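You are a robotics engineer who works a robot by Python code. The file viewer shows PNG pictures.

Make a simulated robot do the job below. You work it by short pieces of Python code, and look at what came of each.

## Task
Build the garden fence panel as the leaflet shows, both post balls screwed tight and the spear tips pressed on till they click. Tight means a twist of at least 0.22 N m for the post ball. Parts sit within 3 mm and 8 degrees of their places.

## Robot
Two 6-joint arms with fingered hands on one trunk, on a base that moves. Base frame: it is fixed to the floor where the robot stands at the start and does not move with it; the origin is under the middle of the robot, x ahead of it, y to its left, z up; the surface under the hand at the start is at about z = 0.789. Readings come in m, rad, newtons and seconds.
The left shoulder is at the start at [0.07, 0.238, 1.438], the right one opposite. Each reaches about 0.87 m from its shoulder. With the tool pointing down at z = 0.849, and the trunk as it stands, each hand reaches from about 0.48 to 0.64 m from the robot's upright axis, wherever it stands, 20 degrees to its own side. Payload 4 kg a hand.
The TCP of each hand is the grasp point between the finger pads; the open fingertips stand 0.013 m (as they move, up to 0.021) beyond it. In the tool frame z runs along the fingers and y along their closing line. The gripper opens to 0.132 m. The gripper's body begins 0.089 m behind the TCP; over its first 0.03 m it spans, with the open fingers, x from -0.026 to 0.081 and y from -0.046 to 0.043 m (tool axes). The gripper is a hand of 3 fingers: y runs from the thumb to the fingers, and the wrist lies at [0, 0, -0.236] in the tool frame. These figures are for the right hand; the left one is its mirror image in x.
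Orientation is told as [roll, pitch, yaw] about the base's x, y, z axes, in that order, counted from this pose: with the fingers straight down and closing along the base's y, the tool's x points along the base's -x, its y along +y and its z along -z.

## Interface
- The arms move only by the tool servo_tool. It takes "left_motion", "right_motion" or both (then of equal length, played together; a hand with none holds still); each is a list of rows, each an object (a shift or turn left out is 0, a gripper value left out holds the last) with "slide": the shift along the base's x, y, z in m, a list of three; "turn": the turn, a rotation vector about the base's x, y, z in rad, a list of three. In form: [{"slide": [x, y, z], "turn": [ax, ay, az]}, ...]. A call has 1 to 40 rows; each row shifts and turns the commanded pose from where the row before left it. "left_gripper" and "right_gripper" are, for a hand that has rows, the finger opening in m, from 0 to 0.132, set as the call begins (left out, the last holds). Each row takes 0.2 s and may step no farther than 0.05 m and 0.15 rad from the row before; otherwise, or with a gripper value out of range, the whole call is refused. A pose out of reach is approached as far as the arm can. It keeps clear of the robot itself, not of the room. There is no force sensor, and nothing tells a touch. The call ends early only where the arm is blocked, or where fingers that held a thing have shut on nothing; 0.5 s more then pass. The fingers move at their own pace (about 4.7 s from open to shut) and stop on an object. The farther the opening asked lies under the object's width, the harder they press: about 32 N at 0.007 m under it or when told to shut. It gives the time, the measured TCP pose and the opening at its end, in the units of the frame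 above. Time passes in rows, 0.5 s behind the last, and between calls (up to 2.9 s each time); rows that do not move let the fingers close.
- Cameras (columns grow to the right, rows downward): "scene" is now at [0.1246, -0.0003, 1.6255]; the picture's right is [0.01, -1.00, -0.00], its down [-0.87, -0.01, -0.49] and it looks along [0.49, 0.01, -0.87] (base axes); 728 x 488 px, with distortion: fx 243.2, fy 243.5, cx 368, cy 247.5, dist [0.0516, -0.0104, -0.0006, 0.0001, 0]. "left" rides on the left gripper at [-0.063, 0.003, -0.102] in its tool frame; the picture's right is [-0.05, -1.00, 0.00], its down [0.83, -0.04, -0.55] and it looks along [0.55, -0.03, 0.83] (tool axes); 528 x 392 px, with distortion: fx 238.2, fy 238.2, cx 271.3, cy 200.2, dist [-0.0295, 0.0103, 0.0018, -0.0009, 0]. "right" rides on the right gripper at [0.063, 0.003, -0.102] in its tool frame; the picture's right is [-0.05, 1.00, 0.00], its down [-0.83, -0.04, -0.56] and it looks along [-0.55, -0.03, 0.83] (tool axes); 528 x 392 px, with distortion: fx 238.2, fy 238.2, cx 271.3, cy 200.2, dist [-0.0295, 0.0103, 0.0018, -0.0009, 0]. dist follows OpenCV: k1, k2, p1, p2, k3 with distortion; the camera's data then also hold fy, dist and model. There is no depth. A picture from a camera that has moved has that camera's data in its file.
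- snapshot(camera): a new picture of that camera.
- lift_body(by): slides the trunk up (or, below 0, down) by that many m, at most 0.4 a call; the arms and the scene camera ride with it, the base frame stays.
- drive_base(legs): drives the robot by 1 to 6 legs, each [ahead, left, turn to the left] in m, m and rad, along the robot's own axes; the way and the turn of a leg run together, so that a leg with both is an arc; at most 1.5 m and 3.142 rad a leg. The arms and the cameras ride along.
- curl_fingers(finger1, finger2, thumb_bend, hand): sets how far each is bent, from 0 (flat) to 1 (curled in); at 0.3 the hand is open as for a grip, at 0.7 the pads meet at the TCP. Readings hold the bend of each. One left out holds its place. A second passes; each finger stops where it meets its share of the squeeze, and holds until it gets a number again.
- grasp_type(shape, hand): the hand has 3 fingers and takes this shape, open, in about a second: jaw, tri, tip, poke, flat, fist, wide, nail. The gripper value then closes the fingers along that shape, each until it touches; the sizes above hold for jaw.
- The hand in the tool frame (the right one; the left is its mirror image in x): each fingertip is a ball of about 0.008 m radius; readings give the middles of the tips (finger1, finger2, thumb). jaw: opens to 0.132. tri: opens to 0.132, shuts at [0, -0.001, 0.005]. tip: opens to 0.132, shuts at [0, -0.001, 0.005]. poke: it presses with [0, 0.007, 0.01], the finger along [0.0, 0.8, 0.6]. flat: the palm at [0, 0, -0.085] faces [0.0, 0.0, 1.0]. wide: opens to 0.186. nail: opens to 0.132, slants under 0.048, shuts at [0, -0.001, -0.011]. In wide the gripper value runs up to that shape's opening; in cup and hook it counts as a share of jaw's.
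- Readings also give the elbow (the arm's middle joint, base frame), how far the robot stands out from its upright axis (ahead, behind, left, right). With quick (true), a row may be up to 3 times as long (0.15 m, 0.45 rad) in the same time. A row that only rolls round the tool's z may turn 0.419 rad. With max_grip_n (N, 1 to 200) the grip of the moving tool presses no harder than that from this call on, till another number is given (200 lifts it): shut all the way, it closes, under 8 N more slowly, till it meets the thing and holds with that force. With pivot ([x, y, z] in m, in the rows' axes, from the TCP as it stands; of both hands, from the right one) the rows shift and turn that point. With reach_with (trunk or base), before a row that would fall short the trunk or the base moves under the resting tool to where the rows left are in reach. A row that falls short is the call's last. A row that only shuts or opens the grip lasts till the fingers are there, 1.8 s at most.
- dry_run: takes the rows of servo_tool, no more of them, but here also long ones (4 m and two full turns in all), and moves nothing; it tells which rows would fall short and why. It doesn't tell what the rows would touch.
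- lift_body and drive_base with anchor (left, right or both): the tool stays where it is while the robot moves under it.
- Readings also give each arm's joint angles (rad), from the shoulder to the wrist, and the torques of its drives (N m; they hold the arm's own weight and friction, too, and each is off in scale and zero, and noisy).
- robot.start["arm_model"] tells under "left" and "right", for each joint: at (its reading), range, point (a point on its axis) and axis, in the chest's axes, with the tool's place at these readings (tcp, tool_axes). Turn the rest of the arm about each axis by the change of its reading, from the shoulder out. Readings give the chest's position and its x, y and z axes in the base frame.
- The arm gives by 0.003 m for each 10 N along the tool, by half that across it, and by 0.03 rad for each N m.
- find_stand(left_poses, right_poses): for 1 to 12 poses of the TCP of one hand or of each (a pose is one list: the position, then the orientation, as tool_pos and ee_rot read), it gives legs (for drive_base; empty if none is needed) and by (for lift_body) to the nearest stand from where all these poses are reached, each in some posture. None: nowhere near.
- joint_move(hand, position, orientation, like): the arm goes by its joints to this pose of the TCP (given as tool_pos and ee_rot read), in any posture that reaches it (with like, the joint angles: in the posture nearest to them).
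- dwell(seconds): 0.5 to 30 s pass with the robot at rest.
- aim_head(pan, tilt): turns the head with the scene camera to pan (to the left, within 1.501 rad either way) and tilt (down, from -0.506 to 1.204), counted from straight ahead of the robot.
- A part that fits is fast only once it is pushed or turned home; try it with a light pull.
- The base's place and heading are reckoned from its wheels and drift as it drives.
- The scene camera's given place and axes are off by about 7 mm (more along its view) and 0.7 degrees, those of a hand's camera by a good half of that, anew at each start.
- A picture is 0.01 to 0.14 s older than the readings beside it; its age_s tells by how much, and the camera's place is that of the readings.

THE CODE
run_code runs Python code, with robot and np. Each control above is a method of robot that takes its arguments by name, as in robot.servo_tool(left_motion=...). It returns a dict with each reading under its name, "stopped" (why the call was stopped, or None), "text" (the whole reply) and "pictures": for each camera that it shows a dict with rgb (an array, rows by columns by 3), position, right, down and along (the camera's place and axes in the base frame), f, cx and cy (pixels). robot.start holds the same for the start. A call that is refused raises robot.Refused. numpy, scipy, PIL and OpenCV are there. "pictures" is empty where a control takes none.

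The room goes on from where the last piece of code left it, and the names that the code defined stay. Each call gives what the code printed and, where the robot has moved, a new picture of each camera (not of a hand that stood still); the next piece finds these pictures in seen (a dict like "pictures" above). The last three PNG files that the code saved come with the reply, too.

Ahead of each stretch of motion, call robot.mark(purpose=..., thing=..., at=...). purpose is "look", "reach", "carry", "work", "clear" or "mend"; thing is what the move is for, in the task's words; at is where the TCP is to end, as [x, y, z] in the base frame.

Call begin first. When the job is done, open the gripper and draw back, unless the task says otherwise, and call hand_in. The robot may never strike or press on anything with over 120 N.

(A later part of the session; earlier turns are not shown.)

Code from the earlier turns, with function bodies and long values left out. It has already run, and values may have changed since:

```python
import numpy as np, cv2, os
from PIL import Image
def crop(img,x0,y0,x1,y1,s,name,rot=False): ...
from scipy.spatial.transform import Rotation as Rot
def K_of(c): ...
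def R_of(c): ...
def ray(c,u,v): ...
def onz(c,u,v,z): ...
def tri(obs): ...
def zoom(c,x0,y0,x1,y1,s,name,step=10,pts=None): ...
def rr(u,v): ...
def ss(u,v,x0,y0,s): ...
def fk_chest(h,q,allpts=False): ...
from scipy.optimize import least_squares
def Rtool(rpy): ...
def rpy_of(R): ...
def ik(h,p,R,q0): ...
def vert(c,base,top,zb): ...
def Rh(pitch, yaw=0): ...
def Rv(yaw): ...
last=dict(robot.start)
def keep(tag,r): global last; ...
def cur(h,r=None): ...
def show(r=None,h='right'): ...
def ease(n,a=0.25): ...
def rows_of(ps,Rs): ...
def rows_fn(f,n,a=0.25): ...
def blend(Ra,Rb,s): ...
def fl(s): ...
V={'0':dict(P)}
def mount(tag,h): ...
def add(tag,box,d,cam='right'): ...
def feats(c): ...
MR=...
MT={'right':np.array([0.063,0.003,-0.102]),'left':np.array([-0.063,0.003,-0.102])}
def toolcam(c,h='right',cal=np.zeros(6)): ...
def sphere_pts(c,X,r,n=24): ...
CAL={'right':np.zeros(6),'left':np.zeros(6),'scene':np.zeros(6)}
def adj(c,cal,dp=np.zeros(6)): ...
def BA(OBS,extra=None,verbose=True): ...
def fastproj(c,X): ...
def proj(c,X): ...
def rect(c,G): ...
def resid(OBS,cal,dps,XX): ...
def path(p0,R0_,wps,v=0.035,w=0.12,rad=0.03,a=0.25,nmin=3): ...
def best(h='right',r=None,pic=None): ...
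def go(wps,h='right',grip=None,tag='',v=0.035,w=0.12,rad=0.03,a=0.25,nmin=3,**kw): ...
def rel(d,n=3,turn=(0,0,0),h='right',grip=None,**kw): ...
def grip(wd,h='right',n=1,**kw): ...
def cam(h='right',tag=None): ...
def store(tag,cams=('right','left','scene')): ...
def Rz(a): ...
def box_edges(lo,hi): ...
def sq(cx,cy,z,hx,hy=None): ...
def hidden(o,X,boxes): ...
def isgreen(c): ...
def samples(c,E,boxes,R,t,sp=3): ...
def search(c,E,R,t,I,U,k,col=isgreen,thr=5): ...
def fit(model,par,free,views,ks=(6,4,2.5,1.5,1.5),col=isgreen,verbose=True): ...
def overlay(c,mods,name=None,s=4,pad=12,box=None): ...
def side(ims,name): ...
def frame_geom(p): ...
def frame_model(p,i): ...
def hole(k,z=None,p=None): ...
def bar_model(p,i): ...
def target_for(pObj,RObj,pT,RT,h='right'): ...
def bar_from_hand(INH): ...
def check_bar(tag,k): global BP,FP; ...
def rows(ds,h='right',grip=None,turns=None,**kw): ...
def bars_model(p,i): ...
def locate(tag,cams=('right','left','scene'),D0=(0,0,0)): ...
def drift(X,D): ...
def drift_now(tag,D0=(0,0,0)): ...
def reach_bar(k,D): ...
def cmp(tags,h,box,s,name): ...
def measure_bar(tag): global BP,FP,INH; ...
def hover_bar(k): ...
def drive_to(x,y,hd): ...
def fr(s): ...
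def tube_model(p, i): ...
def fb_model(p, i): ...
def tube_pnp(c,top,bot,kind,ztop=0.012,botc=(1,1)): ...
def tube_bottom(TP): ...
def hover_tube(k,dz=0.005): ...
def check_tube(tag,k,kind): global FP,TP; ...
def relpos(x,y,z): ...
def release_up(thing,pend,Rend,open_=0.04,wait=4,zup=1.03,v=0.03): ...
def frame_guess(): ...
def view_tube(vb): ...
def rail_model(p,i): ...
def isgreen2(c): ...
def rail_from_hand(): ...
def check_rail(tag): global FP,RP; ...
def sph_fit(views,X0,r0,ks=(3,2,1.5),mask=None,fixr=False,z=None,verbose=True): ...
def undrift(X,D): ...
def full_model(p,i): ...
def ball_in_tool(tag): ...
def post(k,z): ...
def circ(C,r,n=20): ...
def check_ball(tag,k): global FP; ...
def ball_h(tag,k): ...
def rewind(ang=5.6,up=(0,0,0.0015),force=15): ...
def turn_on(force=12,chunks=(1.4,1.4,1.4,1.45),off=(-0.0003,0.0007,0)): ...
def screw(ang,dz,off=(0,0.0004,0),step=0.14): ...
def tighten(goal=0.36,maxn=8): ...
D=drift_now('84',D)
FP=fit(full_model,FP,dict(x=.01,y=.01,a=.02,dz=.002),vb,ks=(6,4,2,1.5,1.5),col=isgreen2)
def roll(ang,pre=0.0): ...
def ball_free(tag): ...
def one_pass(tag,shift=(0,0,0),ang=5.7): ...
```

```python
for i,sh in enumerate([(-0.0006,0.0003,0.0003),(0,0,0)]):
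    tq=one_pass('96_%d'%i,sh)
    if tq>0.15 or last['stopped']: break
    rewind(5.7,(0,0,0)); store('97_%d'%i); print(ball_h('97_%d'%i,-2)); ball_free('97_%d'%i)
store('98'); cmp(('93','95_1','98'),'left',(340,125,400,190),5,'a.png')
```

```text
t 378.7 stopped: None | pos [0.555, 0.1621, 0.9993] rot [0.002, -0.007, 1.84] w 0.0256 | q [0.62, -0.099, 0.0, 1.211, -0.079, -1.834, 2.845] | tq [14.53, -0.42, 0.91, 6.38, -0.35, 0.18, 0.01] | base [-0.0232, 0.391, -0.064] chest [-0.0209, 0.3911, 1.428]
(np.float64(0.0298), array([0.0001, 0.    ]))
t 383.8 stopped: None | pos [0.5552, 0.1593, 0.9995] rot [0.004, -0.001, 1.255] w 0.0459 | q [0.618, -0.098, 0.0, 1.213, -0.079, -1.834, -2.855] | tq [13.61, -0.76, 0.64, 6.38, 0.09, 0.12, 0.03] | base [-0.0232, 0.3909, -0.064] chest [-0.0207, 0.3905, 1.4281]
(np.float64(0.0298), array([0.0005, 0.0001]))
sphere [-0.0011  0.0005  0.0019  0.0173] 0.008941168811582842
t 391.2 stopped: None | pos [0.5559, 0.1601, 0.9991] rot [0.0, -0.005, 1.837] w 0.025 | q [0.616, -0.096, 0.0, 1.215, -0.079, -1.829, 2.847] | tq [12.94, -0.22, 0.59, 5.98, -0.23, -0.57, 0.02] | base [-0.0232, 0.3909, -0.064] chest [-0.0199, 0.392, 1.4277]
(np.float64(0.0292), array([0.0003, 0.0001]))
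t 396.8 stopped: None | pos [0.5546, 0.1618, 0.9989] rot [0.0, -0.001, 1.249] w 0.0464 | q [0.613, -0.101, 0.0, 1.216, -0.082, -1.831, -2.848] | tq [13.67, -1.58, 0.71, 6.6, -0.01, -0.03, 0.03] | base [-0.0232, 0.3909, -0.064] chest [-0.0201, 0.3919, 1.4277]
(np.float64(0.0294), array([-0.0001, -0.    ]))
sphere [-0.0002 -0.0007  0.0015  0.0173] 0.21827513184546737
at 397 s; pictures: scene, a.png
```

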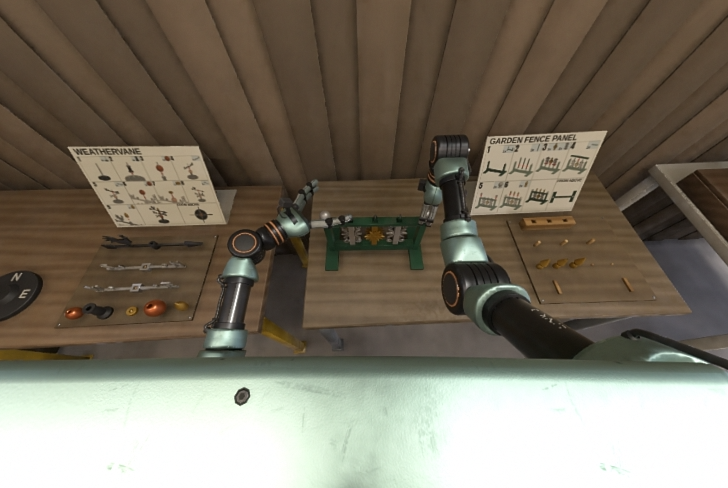

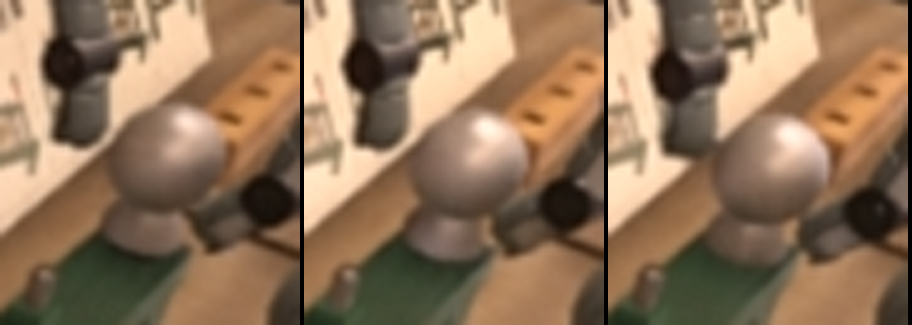

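```python
def watch_pass(chunks):
    grip(0.0,max_grip_n=15)
    for i,a_ in enumerate(chunks):
        tq=roll(a_,pre=0.0008 if i==0 else 0)
        if tq>0.13: return True
    return False
ok=watch_pass((2.2,0.7,0.7,0.7,0.7,0.7)); print(ok)
if ok and last['right_joint torques'][6]<0.37: tighten()
store('99'); print(ball_h('99',-2))
```

```text
t 398.6 stopped: None | pos [0.555, 0.1607, 0.9989] rot [0.0, -0.001, 1.248] w 0.028 | q [0.613, -0.099, 0.0, 1.216, -0.084, -1.831, -2.848] | tq [13.96, -1.37, 0.5, 7.08, 0.17, -0.23, -0.01] | base [-0.0232, 0.3909, -0.064] chest [-0.0212, 0.3911, 1.4278]
[[0.0126, 0.0203, 0.0055], [-0.0119, 0.0201, 0.0049], [-0.0003, -0.0227, 0.0037]]
t 401.1 stopped: None | pos [0.5548, 0.1612, 0.9984] rot [0.0, -0.001, -0.954] w 0.0283 | q [0.614, -0.101, 0.0, 1.211, -0.086, -1.826, -0.648] | tq [16.1, -1.71, 0.63, 8.03, -0.05, 0.72, 0.04] | base [-0.0232, 0.3909, -0.064] chest [-0.0214, 0.3927, 1.4273]
t 402.2 stopped: None | pos [0.5551, 0.1618, 0.9989] rot [0.001, 0.001, -1.65] w 0.0283 | q [0.611, -0.101, 0.0, 1.218, -0.086, -1.826, 0.051] | tq [15.83, -1.42, 0.75, 7.91, -0.14, 0.44, 0.06] | base [-0.0232, 0.391, -0.064] chest [-0.021, 0.3908, 1.4282]
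t 403.7 stopped: None | pos [0.5553, 0.1618, 0.999] rot [-0.006, -0.004, -2.347] w 0.0282 | q [0.616, -0.101, 0.0, 1.208, -0.086, -1.829, 0.747] | tq [16.78, -1.54, 0.84, 8.29, 0.13, 0.11, 0.02] | base [-0.0232, 0.3909, -0.064] chest [-0.0211, 0.3906, 1.4282]
t 405.1 stopped: None | pos [0.554, 0.1622, 0.9973] rot [-0.002, -0.004, -3.041] w 0.0275 | q [0.616, -0.101, 0.0, 1.213, -0.086, -1.831, 1.443] | tq [15.08, -1.11, 0.68, 7.24, -0.23, -0.32, 0.23] | base [-0.0232, 0.391, -0.064] chest [-0.0211, 0.3907, 1.4276]
True
t 406.2 stopped: None | pos [0.554, 0.1625, 0.9972] rot [-0.003, -0.004, -3.14] w 0.0269 | q [0.618, -0.099, 0.0, 1.208, -0.08, -1.831, 1.541] | tq [14.42, 0.55, 0.61, 7.31, -0.37, -0.42, 0.38] | base [-0.0232, 0.391, -0.064] chest [-0.0213, 0.3912, 1.4275]
(np.float64(0.0284), array([0.0014, 0.0003]))
at 406 s; pictures: scene, right
```

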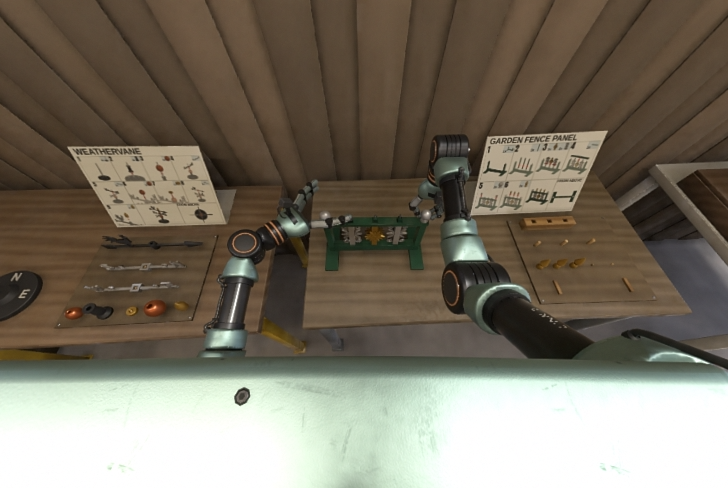

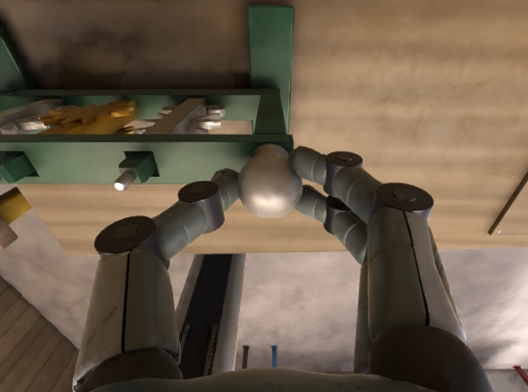

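```python
rows([[0,0,0]]*2,turns=[[0,0,-0.1]]*2)
# spear tip profile from the close pictures
def rev_sil(c,C,ax,prof):
    e1=np.cross(ax,[0,1,0]);e1/=np.linalg.norm(e1);e2=np.cross(ax,e1); th=np.linspace(0,2*np.pi,48,endpoint=False)
    return [proj(c,C+ax*z+r*(np.cos(th)[:,None]*e1+np.sin(th)[:,None]*e2)) for z,r in prof]
def rev_mask(c,C,ax,prof,box,s=3):
    x0,y0,x1,y1=box; m=np.zeros(((y1-y0)*s,(x1-x0)*s),np.uint8); rg=rev_sil(c,C,ax,prof)
    for a,b in zip(rg[:-1],rg[1:]):
        h=cv2.convexHull((((np.vstack([a,b])-[x0,y0]+.5)*s-.5)*64).astype(np.int32)); cv2.fillConvexPoly(m,h,255,cv2.LINE_8,6)
    return cv2.resize(m.astype(np.float32)/255,(x1-x0,y1-y0),interpolation=cv2.INTER_AREA)
def gold(img):
    f=img.astype(float); return np.clip((0.46-f[...,2]/(f[...,0]+1))/0.12+0.5,0,1)*(f[...,0]>f[...,1])*(f[...,0]>40)
from scipy.optimize import minimize
vv=[(cam('right','55'),(380,80,527,180)),(cam('right','56'),(355,65,455,140))]
Xt,e=tri([(vv[0][0],509,161),(vv[1][0],437,122)]); print(Xt,e)
ZS=np.array([0,0.003,0.009,0.015,0.020,0.026,0.031,0.042,0.058])
def cost(x):
    prof=list(zip(np.r_[ZS[:5],x[12:14],(x[13]+x[14])/2,x[14]],abs(x[3:12])))
    return sum(((cv2.GaussianBlur(rev_mask(c,x[:3],np.array([0,0,1.]),prof,b,4),(0,0),1)-cv2.GaussianBlur(gold(c['rgb'][b[1]:b[3],b[0]:b[2]]),(0,0),1))**2).sum() for c,b in vv)+((x[2]-0.7905)/0.0002)**2+((x[7]-0.006)/0.001)**2
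x0=np.r_[Xt[:2],0.7905,0.008,0.01,0.0105,0.009,0.006,0.0115,0.012,0.008,0.002,0.026,0.031,Xt[2]-0.7905]
s=minimize(lambda y:cost(x0+y*0.001),np.zeros(15),method='Powell',options=dict(maxfev=3000,xtol=0.03)); x=x0+s.x*0.001; print(x,s.fun)
PROF=list(zip(np.r_[ZS[:5],x[12:14],(x[13]+x[14])/2,x[14]],abs(x[3:12]))); print(np.array(PROF).T)
def rev_overlay(c,C,ax,box,s):
    m=rev_mask(c,C,ax,PROF,box,4); z=cv2.resize(c['rgb'][box[1]:box[3],box[0]:box[2]],None,fx=s,fy=s,interpolation=cv2.INTER_CUBIC).copy()
    cs,_=cv2.findContours((cv2.resize(m,None,fx=s,fy=s,interpolation=cv2.INTER_CUBIC)>0.5).astype(np.uint8),cv2.RETR_LIST,cv2.CHAIN_APPROX_NONE); cv2.drawContours(z,cs,-1,(255,0,255),1); return z
D54=np.array([-0.0181,-0.0233,-0.0415]); T3=undrift(x[:3],D54); print(T3)
c=cam('left','54'); u,v=proj(c,x[:3]+[0,0.06,0.02])[0].astype(int)
side([rev_overlay(c_,x[:3],np.array([0,0,1.]),b,4) for c_,b in vv]+[rev_overlay(c,x[:3]+[0,0.12,0],np.array([0,0,1.]),(u-30,v-35,u+25,v+35),6)],'a.png')
```

```text
t 406.9 stopped: None | pos [0.5541, 0.1624, 0.9972] rot [0.002, -0.002, 2.947] w 0.0269 | q [0.614, -0.103, 0.0, 1.213, -0.089, -1.829, 1.737] | tq [14.85, 0.26, 0.76, 7.31, -0.75, -0.32, 0.58] | base [-0.0232, 0.391, -0.064] chest [-0.0213, 0.3912, 1.4275]
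[ 0.4668 -0.3826  0.8462] [0.00021962101122364043, 0.00021962101122345557]
[ 0.465  -0.3821  0.7896  0.012   0.0117  0.0102  0.0097  0.006   0.0129  0.0117  0.0077  0.0026  0.0253  0.031   0.0581] 198.02102835136606
[[0.     0.003  0.009  0.015  0.02   0.0253 0.031  0.0446 0.0581]
 [0.012  0.0117 0.0102 0.0097 0.006  0.0129 0.0117 0.0077 0.0026]]
[ 0.4856 -0.3636  0.7896]
at 407 s; pictures: scene, right, a.png
```

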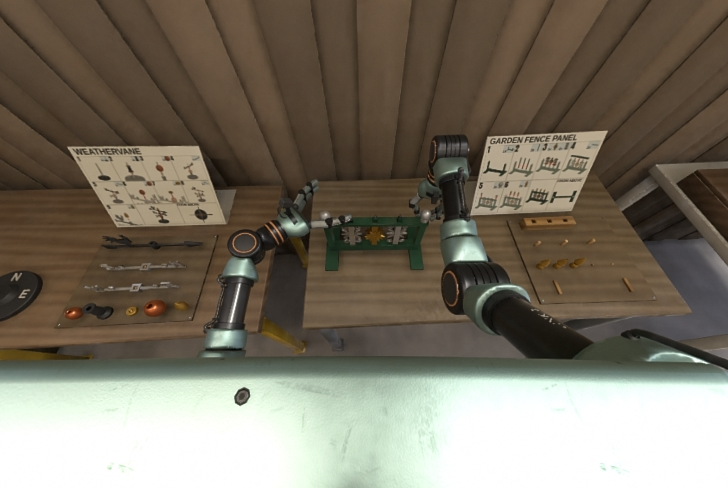

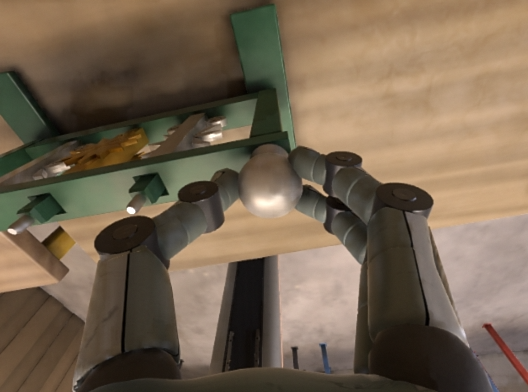

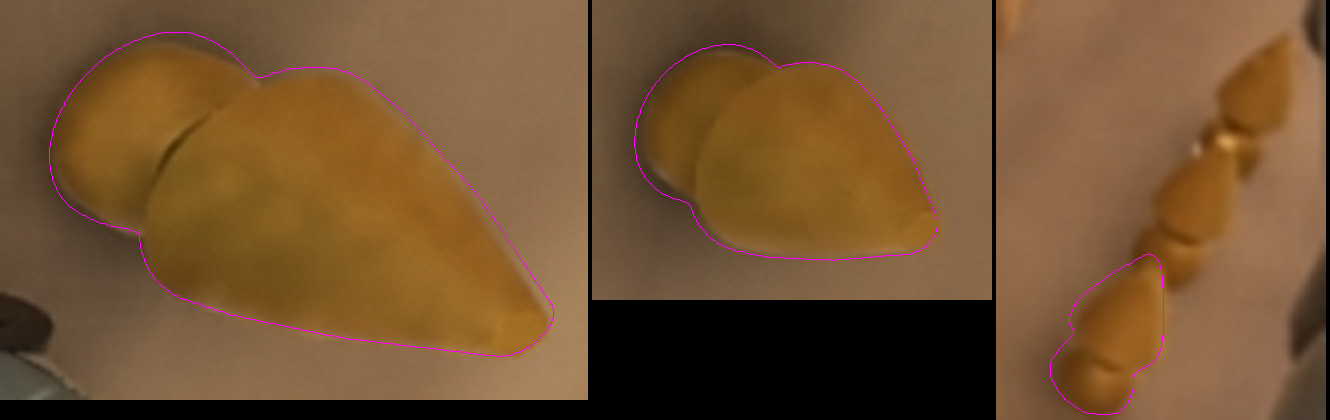

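```python
release_up('second post ball',relpos(0.565,-0.28,1.038),Rv(-1.63),open_=0.046,wait=4,zup=1.04)
store('100'); print(ball_h('100',-2)); cmp(('100',),'left',(340,125,400,190),6,'b.png')
TIPS=[np.array([0.4817,-0.244,0.7905]),np.array([0.4841,-0.304,0.7905]),np.array([0.4866,-0.364,0.7905])]
PROF=[(0,0.0085),(0.002,0.0098),(0.008,0.0102),(0.014,0.0092),(0.0195,0.006),(0.024,0.0098),(0.0285,0.012),(0.042,0.0078),(0.0555,0.0024),(0.057,0.001)]
robot.mark(purpose='reach',thing='first spear tip',at=[0.446,-0.282,0.814])
drive_to(-0.04,0.04,-0.06)
store('101'); D=drift_now('101',D)
def gold(img):
    f=img.astype(float); return np.clip((0.40-f[...,2]/(f[...,0]+1))/0.12+0.5,0,1)*(f[...,0]>f[...,1])*(f[...,0]>45)
def axis_of(a,b): v=np.array([a,b,1.]); return v/np.linalg.norm(v)
def tip_box(c,C,ax,pad=12):
    a=np.vstack(rev_sil(c,C,ax,PROF)); H,W_=c['rgb'].shape[:2]
    return (*np.maximum(a.min(0)-pad,0).astype(int),*np.minimum(a.max(0)+pad,[W_,H]).astype(int))
def tip_fit(views,C0,sig=(0.004,0.004,0.0005,1e-4,1e-4),t0=(0,0)):
    vv=[(c,tip_box(c,C0,axis_of(*t0))) for c in views]; G_=[cv2.GaussianBlur(gold(c['rgb'][b[1]:b[3],b[0]:b[2]]),(0,0),1) for c,b in vv]
    x0=np.r_[C0,t0]; sc=np.array([1e-3,1e-3,1e-3,0.03,0.03])
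    def f(y):
        x=x0+y*sc; return np.concatenate([(cv2.GaussianBlur(rev_mask(c,x[:3],axis_of(*x[3:]),PROF,b,6),(0,0),1)-g).ravel() for (c,b),g in zip(vv,G_)]+[y*sc/np.array(sig)])
    y=np.zeros(5)
    for it in range(14):
        r=f(y); J=np.array([(f(y+0.3*e)-f(y-0.3*e))/0.6 for e in np.eye(5)]).T; y=y-np.clip(np.linalg.lstsq(J,r,rcond=None)[0],-1.5,1.5)
    x=x0+y*sc; print('tip',x,round(float((r**2).sum()),1)); return x
C=drift(TIPS[0],D); print(C)
vb=[cam(c,'101') for c in ('right','left')]
xt=tip_fit(vb[:1],C)
side([rev_overlay(c,xt[:3],axis_of(*xt[3:]),tip_box(c,xt[:3],axis_of(0,0),20),6) for c in vb],'a.png')
```

```text
t 413.3 stopped: None | pos [0.5233, 0.0753, 1.0405] rot [0.0, 0.0, -1.644] w 0.0466 | q [0.564, 0.106, 0.0, 1.433, 0.099, -1.997, -0.009] | tq [13.63, 1.17, 0.64, 6.16, 0.1, 0.01, 0.03] | base [-0.0232, 0.3909, -0.064] chest [-0.0222, 0.3912, 1.4271]
(np.float64(0.0283), array([0.0005, 0.0001]))
t 416.1 stopped: None | pos [0.5063, -0.2772, 1.0385] rot [0.0, 0.002, -1.644] w 0.0466 | q [0.564, 0.106, 0.0, 1.433, 0.099, -1.995, -0.009] | tq [13.15, 1.8, 0.61, 6.43, 0.19, 0.02, 0.02] | base [-0.0407, 0.0433, -0.064] chest [-0.0389, 0.0387, 1.4275]
drift [-0.0442 -0.0441 -0.0559] [55] 0.12225586253558873
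drift [-0.0409 -0.0464 -0.0592] [49] 0.07192274046445846
[ 0.4426 -0.2828  0.7905]
tip [ 0.4418 -0.2832  0.7905  0.      0.    ] 3.0
at 416 s; pictures: scene, right, left, b.png, a.png
```

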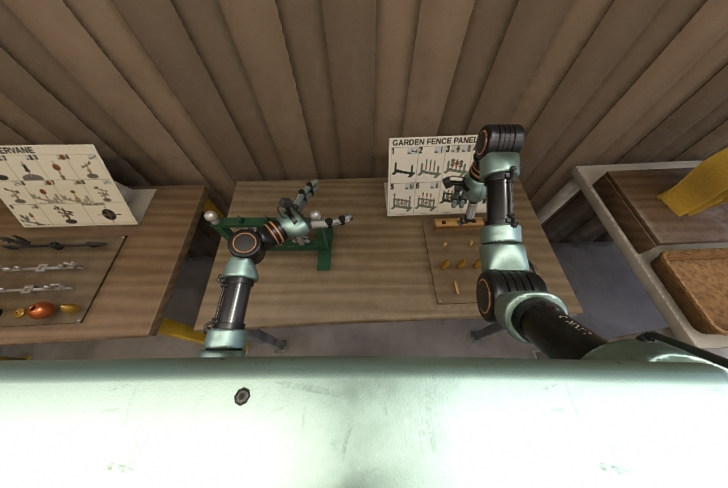

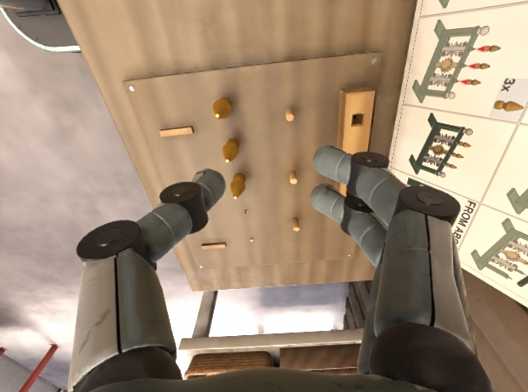

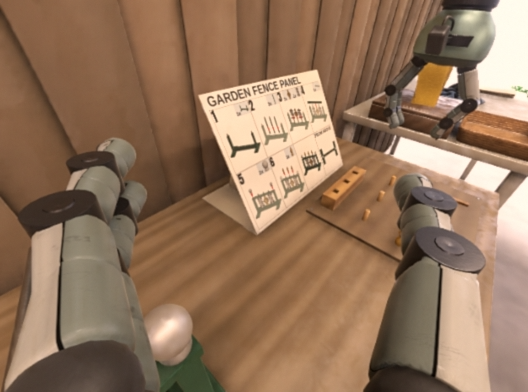

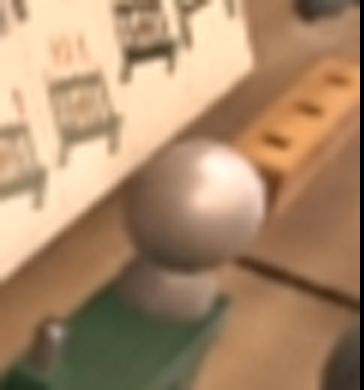

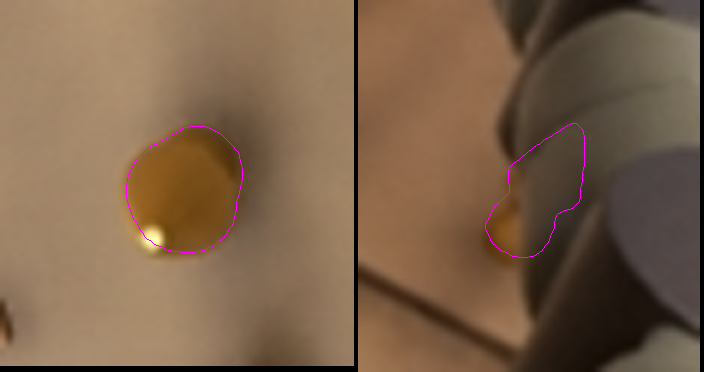

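```python
def reach_tip(xt):
    Rg=Rv(-np.pi/2+last['robot x, y, heading'][2]); pg=np.r_[xt[:2],0.8145]-0.0018*Rg[:,1]
    p,R=best()
    go([(p+(pg-p)*[0.1,0.1,0.25],blend(R,Rg,0.3)),(pg+[0,0,0.08],Rg),(pg,Rg)],v=0.028,a=0.3)
reach_tip(xt); store('102')
def tip_in_hand(tag,sig=(0.004,0.004,0.002,1e-4,1e-4),t0=(0,0),C0=None):
    c=cam('right',tag); R2=R_of(V[tag]['right'])@MR['right'].T; p2=V[tag]['right']['position']-R2@MT['right']
    x=tip_fit([c],p2+R2@(np.array([0,0.0018,0.024]) if C0 is None else C0),sig,t0); print('in tool',R2.T@(x[:3]-p2),R2.T@axis_of(*x[3:]))
    return x,rev_overlay(c,x[:3],axis_of(*x[3:]),(205,130,340,265),4)
xt,im=tip_in_hand('102'); side([im],'a.png')
```

```text
t 418.8 stopped: None | pos [0.4416, -0.281, 0.8146] rot [-0.003, -0.001, -1.634] w 0.0466 | q [0.305, 0.105, 0.0, 1.1, 0.101, -1.41, -0.049] | tq [9.89, 1.51, 0.62, 6.29, 0.09, 0.02, 0.01] | base [-0.0407, 0.0433, -0.064] chest [-0.0383, 0.0395, 1.4281]
tip [ 0.4422 -0.2816  0.7939 -0.     -0.    ] 226.1
in tool [0.0011 0.0014 0.0197] [ 0.0006 -0.0024 -1.    ]
at 419 s; pictures: scene, right, a.png
```

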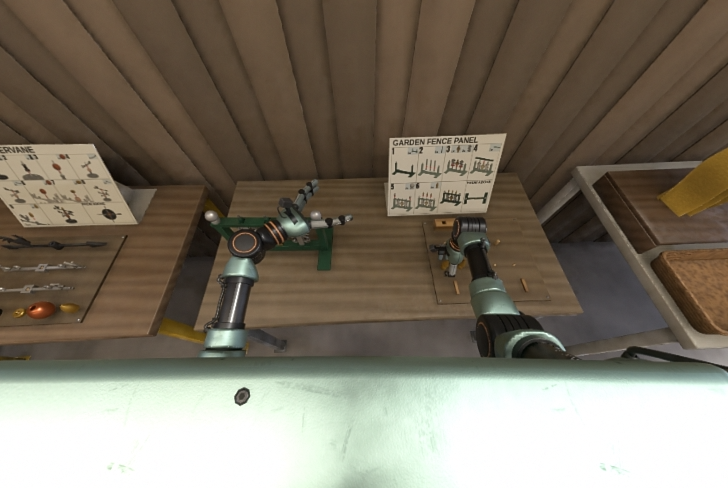

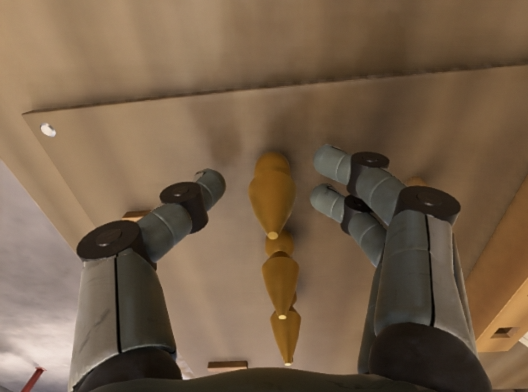

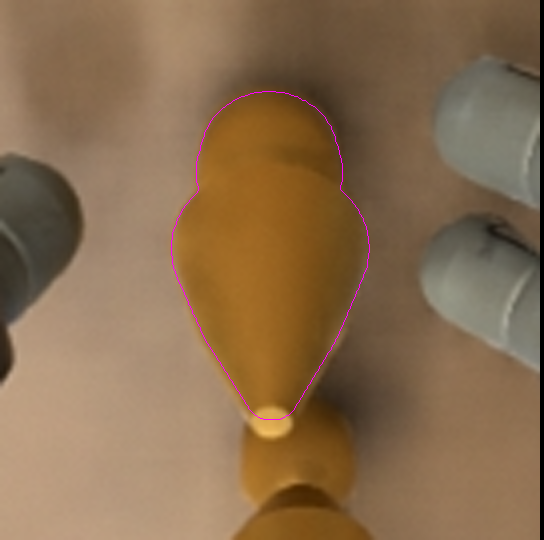

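```python
c=cam('right','102'); c1=cam('right','101'); b=tip_box(c1,np.array([0.4418,-0.2832,0.7905]),axis_of(0,0),20)
print(tri([(c,272.3,235),(c1,*ss(152,238,b[0],b[1],6))]))
print(tri([(c,282.3,317),(c1,226,158.5)]), tri([(c,48,130),(c1,131,88)]))
print(tri([(cam('right','26'),131.5,127),(cam('right','25'),159,115)]),tri([(cam('right','26'),131.5,127),(cam('right','28'),152,114)]))
```

```text
(array([ 0.4414, -0.2836,  0.8504]), [0.0005031328733911987, 0.000503132873391153])
(array([ 0.4406, -0.3401,  0.852 ]), [0.0007438163385292792, 0.0007438163385294003]) (array([ 0.3135, -0.2481,  0.7828]), [0.00068678878499806, 0.0006867887849980359])
(array([ 0.4666, -0.2554,  0.8443]), [0.0002559915922663436, 0.00025599159226631727]) (array([ 0.4626, -0.2573,  0.8375]), [0.0001466132076265882, 0.00014661320762663155])
at 419 s; pictures: none, as the robot has not moved
```

```python
PROF=[(0,0.0085),(0.002,0.0098),(0.008,0.0103),(0.0145,0.0094),(0.0205,0.006),(0.025,0.0098),(0.030,0.0122),(0.044,0.0082),(0.0595,0.0022),(0.060,0.002)]
xt,im=tip_in_hand('102',sig=(0.004,0.004,0.0002,1e-4,1e-4),C0=np.array([-0.001,0.0015,0.0232]))
rows([[0,-0.0006,0.001]]+[[0,0,0]]*6,grip=0.0,max_grip_n=10); print(last['right_fingertips'])
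store('103'); x2,im2=tip_in_hand('103',sig=(0.004,0.004,0.0003,0.05,0.05))
side([im,im2],'a.png')
```

```text
tip [ 0.4421 -0.2828  0.7903  0.     -0.    ] 465.9
in tool [0.     0.0015 0.0233] [ 0.0006 -0.0024 -1.    ]
t 420.7 stopped: None | pos [0.4408, -0.2812, 0.8146] rot [-0.002, -0.001, -1.634] w 0.0079 | q [0.304, 0.105, 0.0, 1.107, 0.103, -1.412, -0.049] | tq [10.32, 1.95, 0.68, 6.04, 0.07, -0.03, -0.01] | base [-0.0407, 0.0434, -0.063] chest [-0.0382, 0.0395, 1.428]
[[0.0119, 0.0099, 0.0056], [-0.0115, 0.012, 0.0063], [-0.0004, -0.0161, 0.0035]]
tip [ 0.4376 -0.2831  0.7909  0.0708 -0.0475] 583.3
in tool [-0.0017 -0.0019  0.0245] [-0.0422  0.0731 -0.9964]
at 421 s; pictures: scene, right, a.png
```

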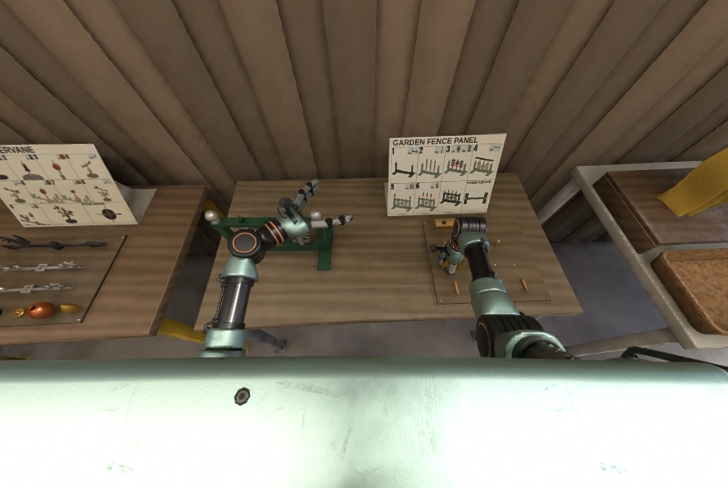

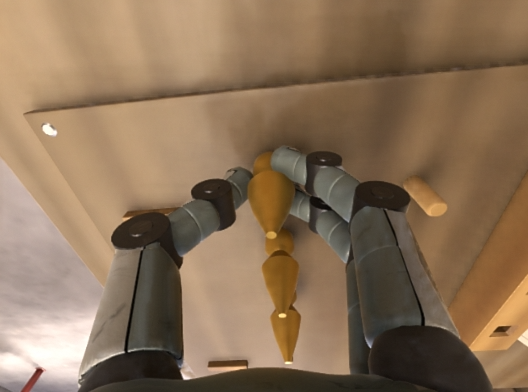

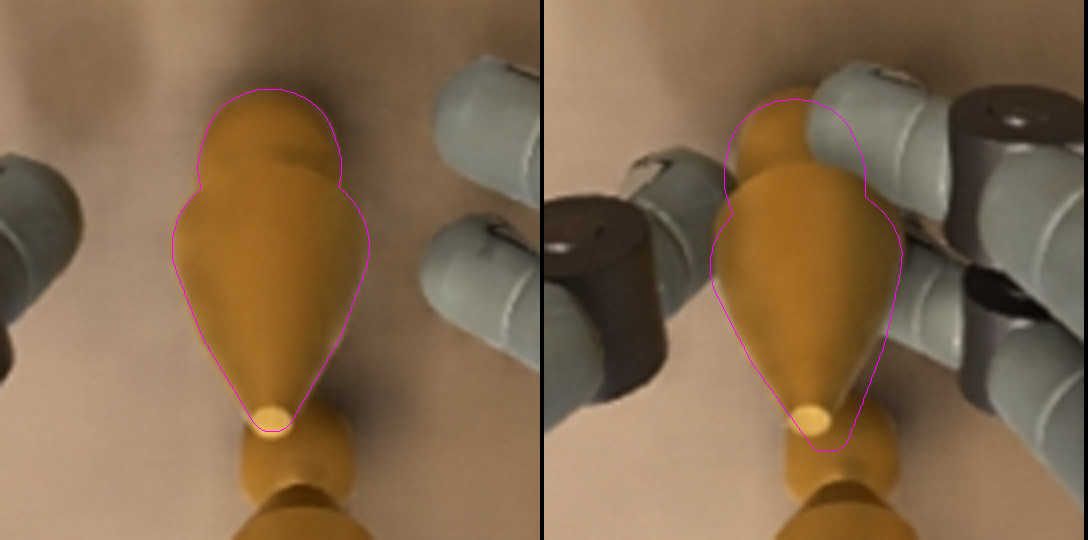

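```python
robot.mark(purpose='carry',thing='first spear tip',at=[0.563,0.40,1.006])
p,R=best()
go([(p+[0,0,0.065],R),(relpos(0.595,-0.22,1.054),R)],v=0.03,rad=0.02,a=0.3)
store('104'); cmp(('102','103','104'),'right',(225,135,320,255),4,'a.png'); cmp(('104',),'left',(350,70,440,170),6,'b.png')
```

```text
t 423.7 stopped: None | pos [0.5387, -0.2115, 1.055] rot [-0.003, -0.001, -1.634] w 0.0087 | q [0.67, -0.054, 0.0, 1.307, -0.045, -1.979, 0.014] | tq [14.17, -0.4, 0.63, 6.43, 0.1, 0.11, 0.01] | base [-0.0407, 0.0433, -0.064] chest [-0.0378, 0.0398, 1.428]
at 424 s; pictures: scene, right, a.png, b.png
```

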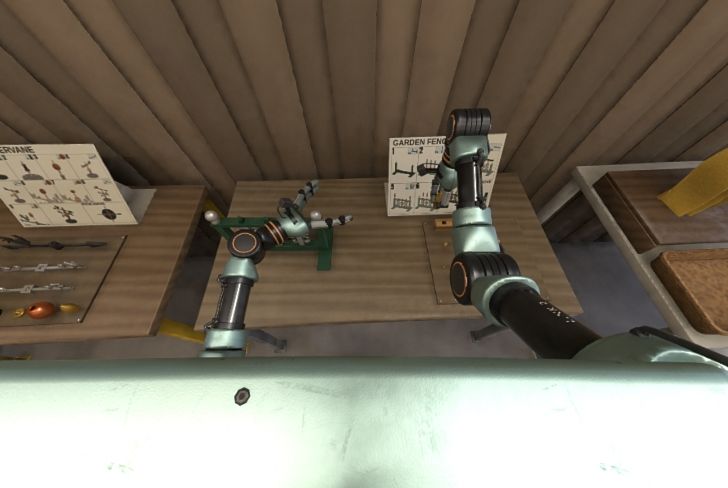

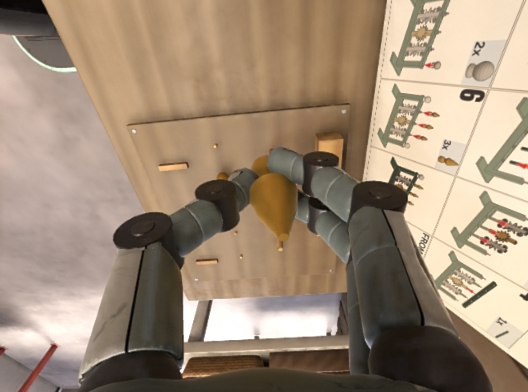

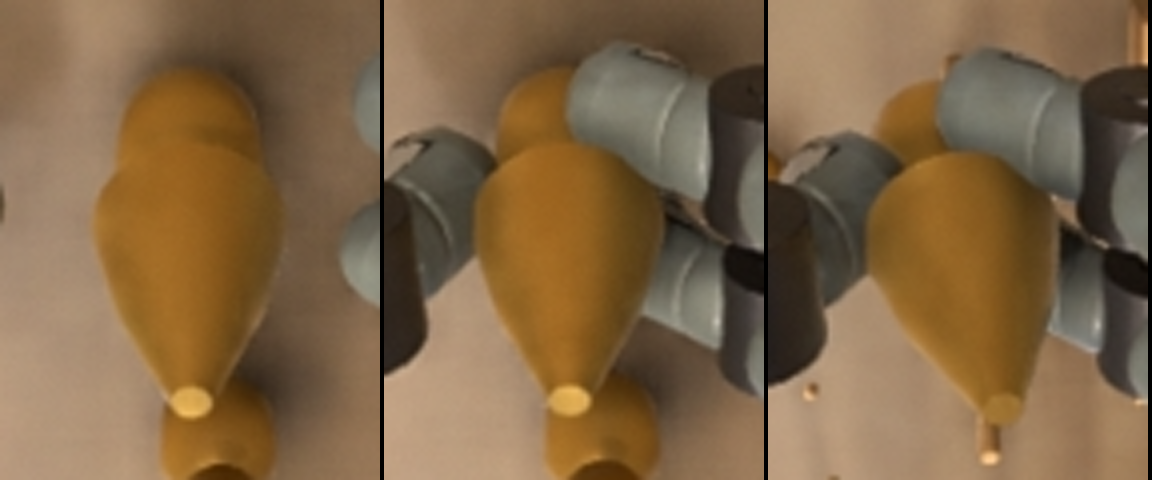

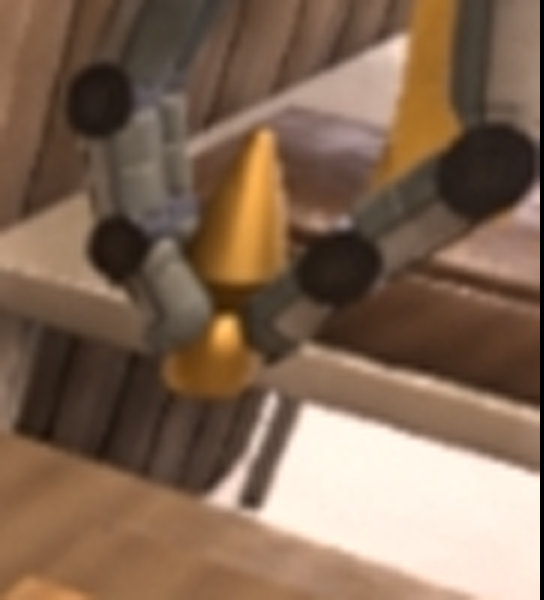

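```python
drive_to(-0.02,0.615,-0.06)
store('105')
vb=[cam(c,'105') for c in ('right','left','scene')]
def full_model2(p,i):
    E,B,R,t=full_model(dict(p,oh=()),i)
    for k in (-2,2): B.append((np.array([-0.018,k*0.0795-0.018,p['zp']+0.0134]),np.array([0.018,k*0.0795+0.018,1.013])))
    return E,B,R,t
frame_guess()
FP=fit(full_model2,FP,dict(x=.01,y=.01,a=.02,dz=.002),vb,ks=(6,4,2,1.5,1.5),col=isgreen2)
Fr=fit(full_model2,FP,dict(x=.003,y=.003,a=.01,dz=.002),vb[:1],ks=(2,1.5,1.5),col=isgreen2)
print(hole(1),hole(1,None,Fr))
zoom(vb[0],225,50,325,255,5,'t1.png',pts=proj(vb[0],[hole(1,0.9965,Fr)])); zoom(vb[1],335,80,415,180,8,'t2.png',pts=proj(vb[1],[hole(1,0.9965)]))
def joint(n,name):
    side([np.array(Image.open('t%d.png'%i)) for i in range(1,n+1)],name); [os.remove('t%d.png'%i) for i in range(1,n+1)]
joint(2,'a.png')
```

```text
t 427.1 stopped: None | pos [0.5584, 0.3605, 1.0539] rot [-0.003, 0.001, -1.634] w 0.0079 | q [0.67, -0.052, 0.0, 1.307, -0.045, -1.977, 0.014] | tq [14.66, -1.56, 0.75, 6.62, 0.11, -0.07, 0.02] | base [-0.0212, 0.613, -0.065] chest [-0.0202, 0.6128, 1.4275]
{'x': 0.5562, 'y': 0.3205, 'a': -0.0485, 'dz': 0.0002} n [38, 141, 141] med 0.26
{'x': 0.5565, 'y': 0.3203, 'a': -0.0487, 'dz': 0.0029} n [38] med 0.25
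[0.56   0.3999 0.8264] [0.5604 0.3998 0.8264]
at 427 s; pictures: scene, right, left, a.png
```

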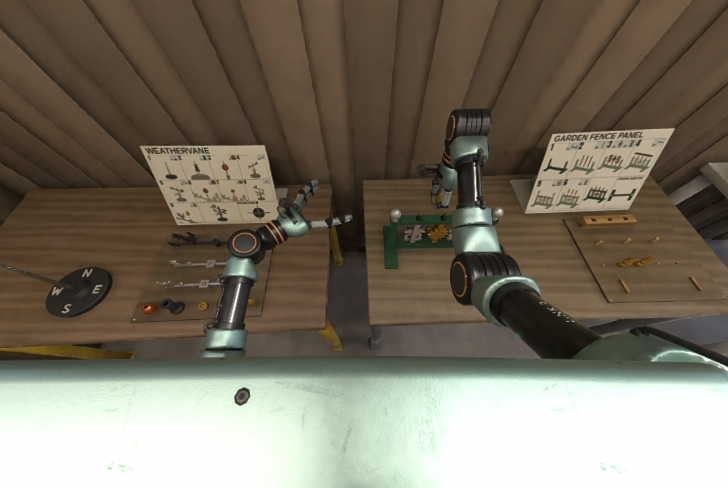

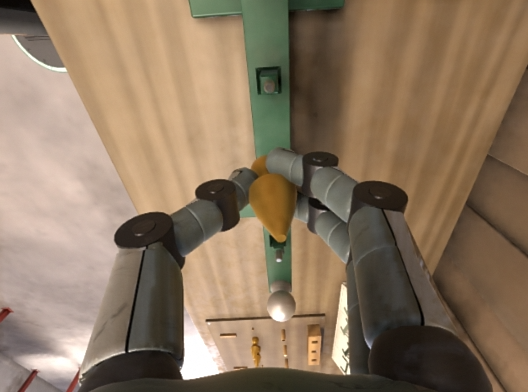

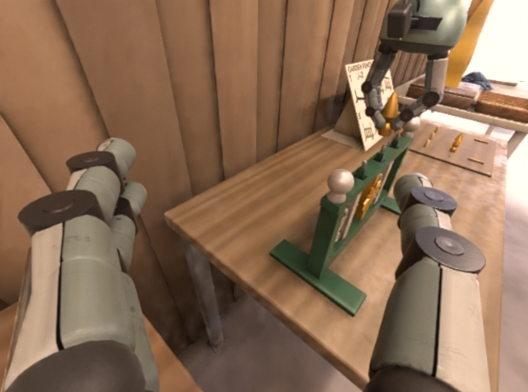

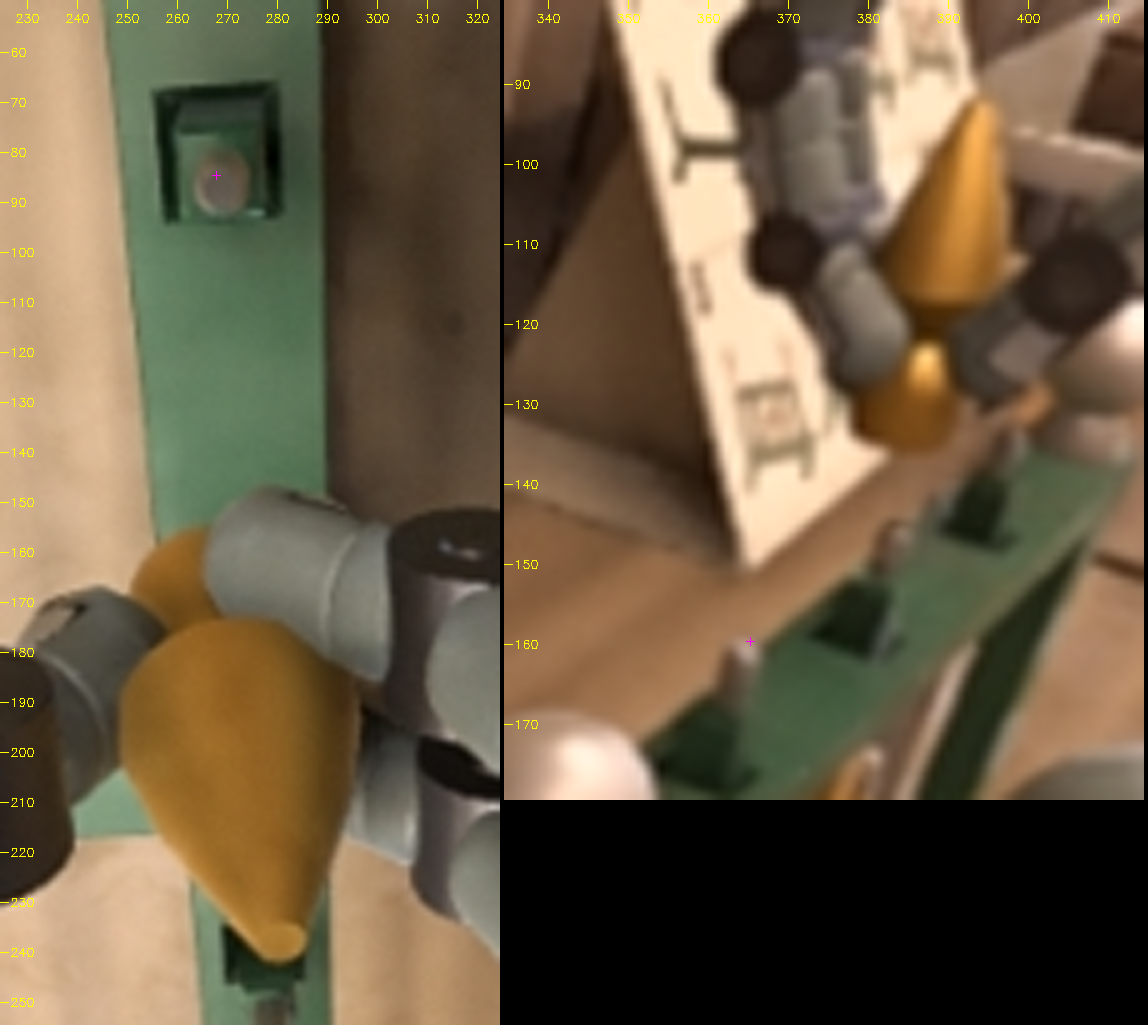

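```python
def sil_pts(c,box,seed):
    """sub-pixel outline of the gold blob, without the stretches that border on fingers"""
    x0,y0,x1,y1=box; img=c['rgb'][y0:y1,x0:x1]; f=cv2.resize(img,None,fx=4,fy=4,interpolation=cv2.INTER_CUBIC).astype(float)
    g=((f[...,0]-f[...,2])/(f[...,0]+f[...,2]+20)>0.36)
    cs,_=cv2.findContours(g.astype(np.uint8),cv2.RETR_EXTERNAL,cv2.CHAIN_APPROX_NONE); P_=np.vstack([k[::4,0] for k in cs if len(k)>60])
    return (P_+0.5)/4-0.5+[x0,y0]
def sil_dist(c,C,ax,q):
    o=c['position']; d=np.array([ray(c,*a)[1] for a in q]) if q.shape[1]==2 else q
    pz,pr_=np.array(PROF).T; t0=d@(C+0.03*ax-o); T=t0[:,None]+np.linspace(-0.045,0.045,181); X=o+T[...,None]*d[:,None]-C
    z=X@ax; r=np.linalg.norm(X-z[...,None]*ax,axis=-1); e=np.maximum(r-np.interp(z,pz,pr_),np.maximum(-z,z-pz[-1]))
    return e.min(1)/t0*238
def tip_pose(tag,apexR,ptsR,apexL=None,ptsL=None):
    cr,cl=cam('right',tag),cam('left',tag); R2=R_of(V[tag]['right'])@MR['right'].T; p2=V[tag]['right']['position']-R2@MT['right']
    dR=np.array([ray(cr,*a)[1] for a in ptsR]); dL=None if ptsL is None else np.array([ray(cl,*a)[1] for a in ptsL])
    def f(x):
        C=p2+R2@x[:3]; ax=-R2@axis_of(*x[3:5]); r=[(proj(cr,C+0.06*ax)[0]-apexR)/0.3,sil_dist(cr,C,ax,dR)/0.5,[(x[2]-0.0235)/0.002],x[5:]/0.0012]
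        if apexL is not None: r.append((proj(cl,C+x[5:]+0.06*ax)[0]-apexL)/0.4)
        if dL is not None: r.append(sil_dist(cl,C+x[5:],ax,dL)/0.5)
        return np.concatenate(r)
    s=least_squares(f,[0,0,0.0235,0,0,0,0,0],x_scale=[1e-3]*3+[0.03]*2+[1e-3]*3,diff_step=None); x=s.x
    print('tip in tool',x[:3],'axis',-axis_of(*x[3:5]),'left offs',x[5:],'res',(s.fun*0.5).round(1))
    return x[:3],-axis_of(*x[3:5])
Z=lambda L,x0,y0,s,dx=0:[ss(u-dx,v,x0,y0,s) for u,v in L]
tip_pose('102',(272.3,235),Z([(94,225),(284,225),(190,141),(189,67),(118,150),(260,145),(133,90),(110,290),(272,290)],225,135,4))
TI=tip_pose('105',ss(284,942,225,50,5),Z([(119,725),(361,720),(235,618),(150,642),(131,590),(150,550),(195,527),(165,838),(340,838)],225,50,5),ss(981-504,101,335,80,8),Z([(852,412),(862,437),(905,452),(945,440),(957,415),(1007,250)],335,80,8,504))
print(onz(vb[0],*ss(223,188,225,50,5),0.9975))
```

```text
tip in tool [-0.0043  0.      0.0255] axis [ 0.0228  0.0207 -0.9995] left offs [0. 0. 0.] res [  0.8   0.5  -0.2   1.1 -12.4   6.   -0.9   3.1   4.6  -1.3   0.8   0.5   0.    0.    0. ]
tip in tool [-0.0073 -0.0043  0.03  ] axis [-0.034   0.1559 -0.9872] left offs [ 0.0018 -0.0002  0.0033] res [  1.   -0.2   0.9   4.  -10.   -7.1  -0.7   2.7   4.2  -0.2   1.5   1.6   0.8  -0.1   1.4  -1.3   0.6   0.6   0.4   0.7  -0.2  -1.1  -0.1]
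[0.5611 0.3984 0.9975]
at 427 s; pictures: none, as the robot has not moved
```

```python
def sil_dist(c,C,ax,d,part=None):
    o=c['position']; pz,pr_=np.array(PROF).T; t0=d@(C+0.03*ax-o); T=t0[:,None]+np.linspace(-0.045,0.045,901); X=o+T[...,None]*d[:,None]-C
    z=X@ax; r=np.linalg.norm(X-z[...,None]*ax,axis=-1); lo,hi={'h':(pz[4],pz[-1]),'c':(0,pz[4]),None:(0,pz[-1])}[part]
    return np.maximum(r-np.interp(z,pz,pr_),np.maximum(lo-z,z-hi)).min(1)/t0*238
def tip_pose(tag,apexR,head,collar,apexL=None,ptsL=None,z0=0.0235):
    cr,cl=cam('right',tag),cam('left',tag); R2=R_of(V[tag]['right'])@MR['right'].T; p2=V[tag]['right']['position']-R2@MT['right']
    rs=lambda c,L:np.array([ray(c,*a)[1] for a in L]); dH,dC=rs(cr,head),rs(cr,collar); dL=None if ptsL is None else rs(cl,ptsL)
    sc=np.array([1e-3]*3+[0.03]*2+[1e-3]*3); xi=np.array([0,0,z0,0,0,0,0,0])
    def f(y):
        x=xi+(y-10)*sc; C=p2+R2@x[:3]; ax=-R2@axis_of(*x[3:5])
        r=[(proj(cr,C+0.06*ax)[0]-apexR)/0.3,sil_dist(cr,C,ax,dH,'h')/0.5,sil_dist(cr,C,ax,dC,'c')/0.5,[(x[2]-z0)/0.001],x[5:]/0.0012]
        if apexL is not None: r.append((proj(cl,C+x[5:]+0.06*ax)[0]-apexL)/0.4)
        if dL is not None: r.append(sil_dist(cl,C+x[5:],ax,dL)/0.5)
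        return np.concatenate(r)
    s=least_squares(f,np.full(8,10.),diff_step=0.01); x=xi+(s.x-10)*sc
    print('tip in tool',x[:3],'axis',-axis_of(*x[3:5]),'left offs',x[5:],'\n res',(s.fun*0.5).round(1))
    return x[:3],-axis_of(*x[3:5])
PROF=[(0,0.0092),(0.002,0.0102),(0.008,0.0103),(0.0145,0.0090),(0.0205,0.006),(0.025,0.0098),(0.0305,0.0118),(0.044,0.0084),(0.0595,0.0022),(0.060,0.002)]
T0=tip_pose('102',(272.3,235),Z([(94,225),(284,225),(190,141),(112,290),(270,290)],225,135,4),Z([(189,67),(118,150),(260,145),(135,92)],225,135,4))
TI=tip_pose('105',ss(284,942,225,50,5),Z([(119,725),(361,720),(235,618),(155,642),(165,838),(340,838)],225,50,5),Z([(131,590),(150,550),(195,527)],225,50,5),ss(981-504,101,335,80,8),Z([(852,412),(862,437),(905,452),(945,440),(957,415),(1007,250)],335,80,8,504))
```

```text
tip in tool [0.0002 0.0014 0.0233] axis [-0.013  -0.0045 -0.9999] left offs [0. 0. 0.] 
 res [-0.  -0.3  0.2 -0.3  1.  -0.5 -0.1 -0.4 -0.2 -0.4 -0.5 -0.1  0.   0.   0. ]
tip in tool [-0.001  -0.0015  0.0222] axis [-0.0067  0.1009 -0.9949] left offs [-0.0008  0.0004 -0.0021] 
 res [-0.6 -0.7  0.4  0.5  0.3  2.5 -0.  -0.5 -0.6 -0.2 -0.8 -0.7 -0.3  0.2 -0.9 -0.1 -0.2 -0.5  0.1  0.6 -0.1 -0.5 -0.1]
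at 427 s; pictures: none, as the robot has not moved
```

```python
def hover_tip(TI,xy,z=1.002):
    p,R=best(); ax=R@(TI[1]-[-0.008,-0.002,0]); ax/=np.linalg.norm(ax); w=np.cross(ax,[0,0,1]); Rt=Rot.from_rotvec(w/np.linalg.norm(w)*np.arcsin(np.linalg.norm(w))).as_matrix()@R
    pt=np.r_[xy,z]-Rt@TI[0]
    go([(pt+[0,0,0.016],Rt),(pt,Rt)],v=0.012,w=0.06)
hover_tip(TI,[0.5607,0.3991]); store('106')
def check_tip(tag,k,TI,ref):
    global FP
    vb=[cam(c,tag) for c in ('right','left','scene')]; R2=R_of(V[tag]['right'])@MR['right'].T; p2=V[tag]['right']['position']-R2@MT['right']
    FP=fit(full_model2,FP,dict(x=.003,y=.003,a=.01,dz=.002),vb[1:],ks=(2,1.5,1.5),col=isgreen2)
    Fr=fit(full_model2,FP,dict(x=.003,y=.003,a=.01,dz=.002),vb[:1],ks=(2,1.5,1.5),col=isgreen2)
    C=p2+R2@TI[0]; ax=R2@TI[1]; p,R=best()
    print('base',C,'axis',ax,'\nstud-base: right',hole(k,0.9965+Fr['dz'],Fr)-C,'kin',hole(k,0.9965)-(p+R@TI[0]))
    u,v=proj(vb[1],C)[0].astype(int)
    Image.fromarray(rev_overlay(vb[0],C,ax,(225,135,320,255),4)).save('t1.png'); Image.fromarray(rev_overlay(vb[1],hole(k,C[2]),np.array([0,0,1.]),(u-25,v-50,u+30,v+28),8)).save('t2.png')
    u,v=proj(vb[2],C)[0].astype(int); Image.fromarray(rev_overlay(vb[2],hole(k,C[2]),np.array([0,0,1.]),(u-15,v-20,u+15,v+12),12)).save('t3.png'); joint(3,'a.png')
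check_tip('106',1,TI,'105')
```

```text
t 429.2 stopped: None | pos [0.5608, 0.4021, 1.0263] rot [0.103, 0.001, -1.634] w 0.009 | q [0.562, -0.152, 0.0, 1.377, -0.14, -1.836, 0.03] | tq [13.95, -1.66, 0.69, 6.58, 0.18, 0.12, -0.01] | base [-0.0213, 0.6133, -0.065] chest [-0.0194, 0.6157, 1.4268]
{'x': 0.5563, 'y': 0.3198, 'a': -0.0527, 'dz': 0.0006} n [138, 148] med 0.24
{'x': 0.5577, 'y': 0.3199, 'a': -0.0506, 'dz': 0.001} n [64] med 0.29
base [0.5616 0.4009 1.0026] axis [-0.0035 -0.008   1.    ] 
stud-base: right [ 0.0002 -0.0016 -0.0051] kin [-0.0011 -0.0017 -0.0069]
at 429 s; pictures: scene, right, a.png
```

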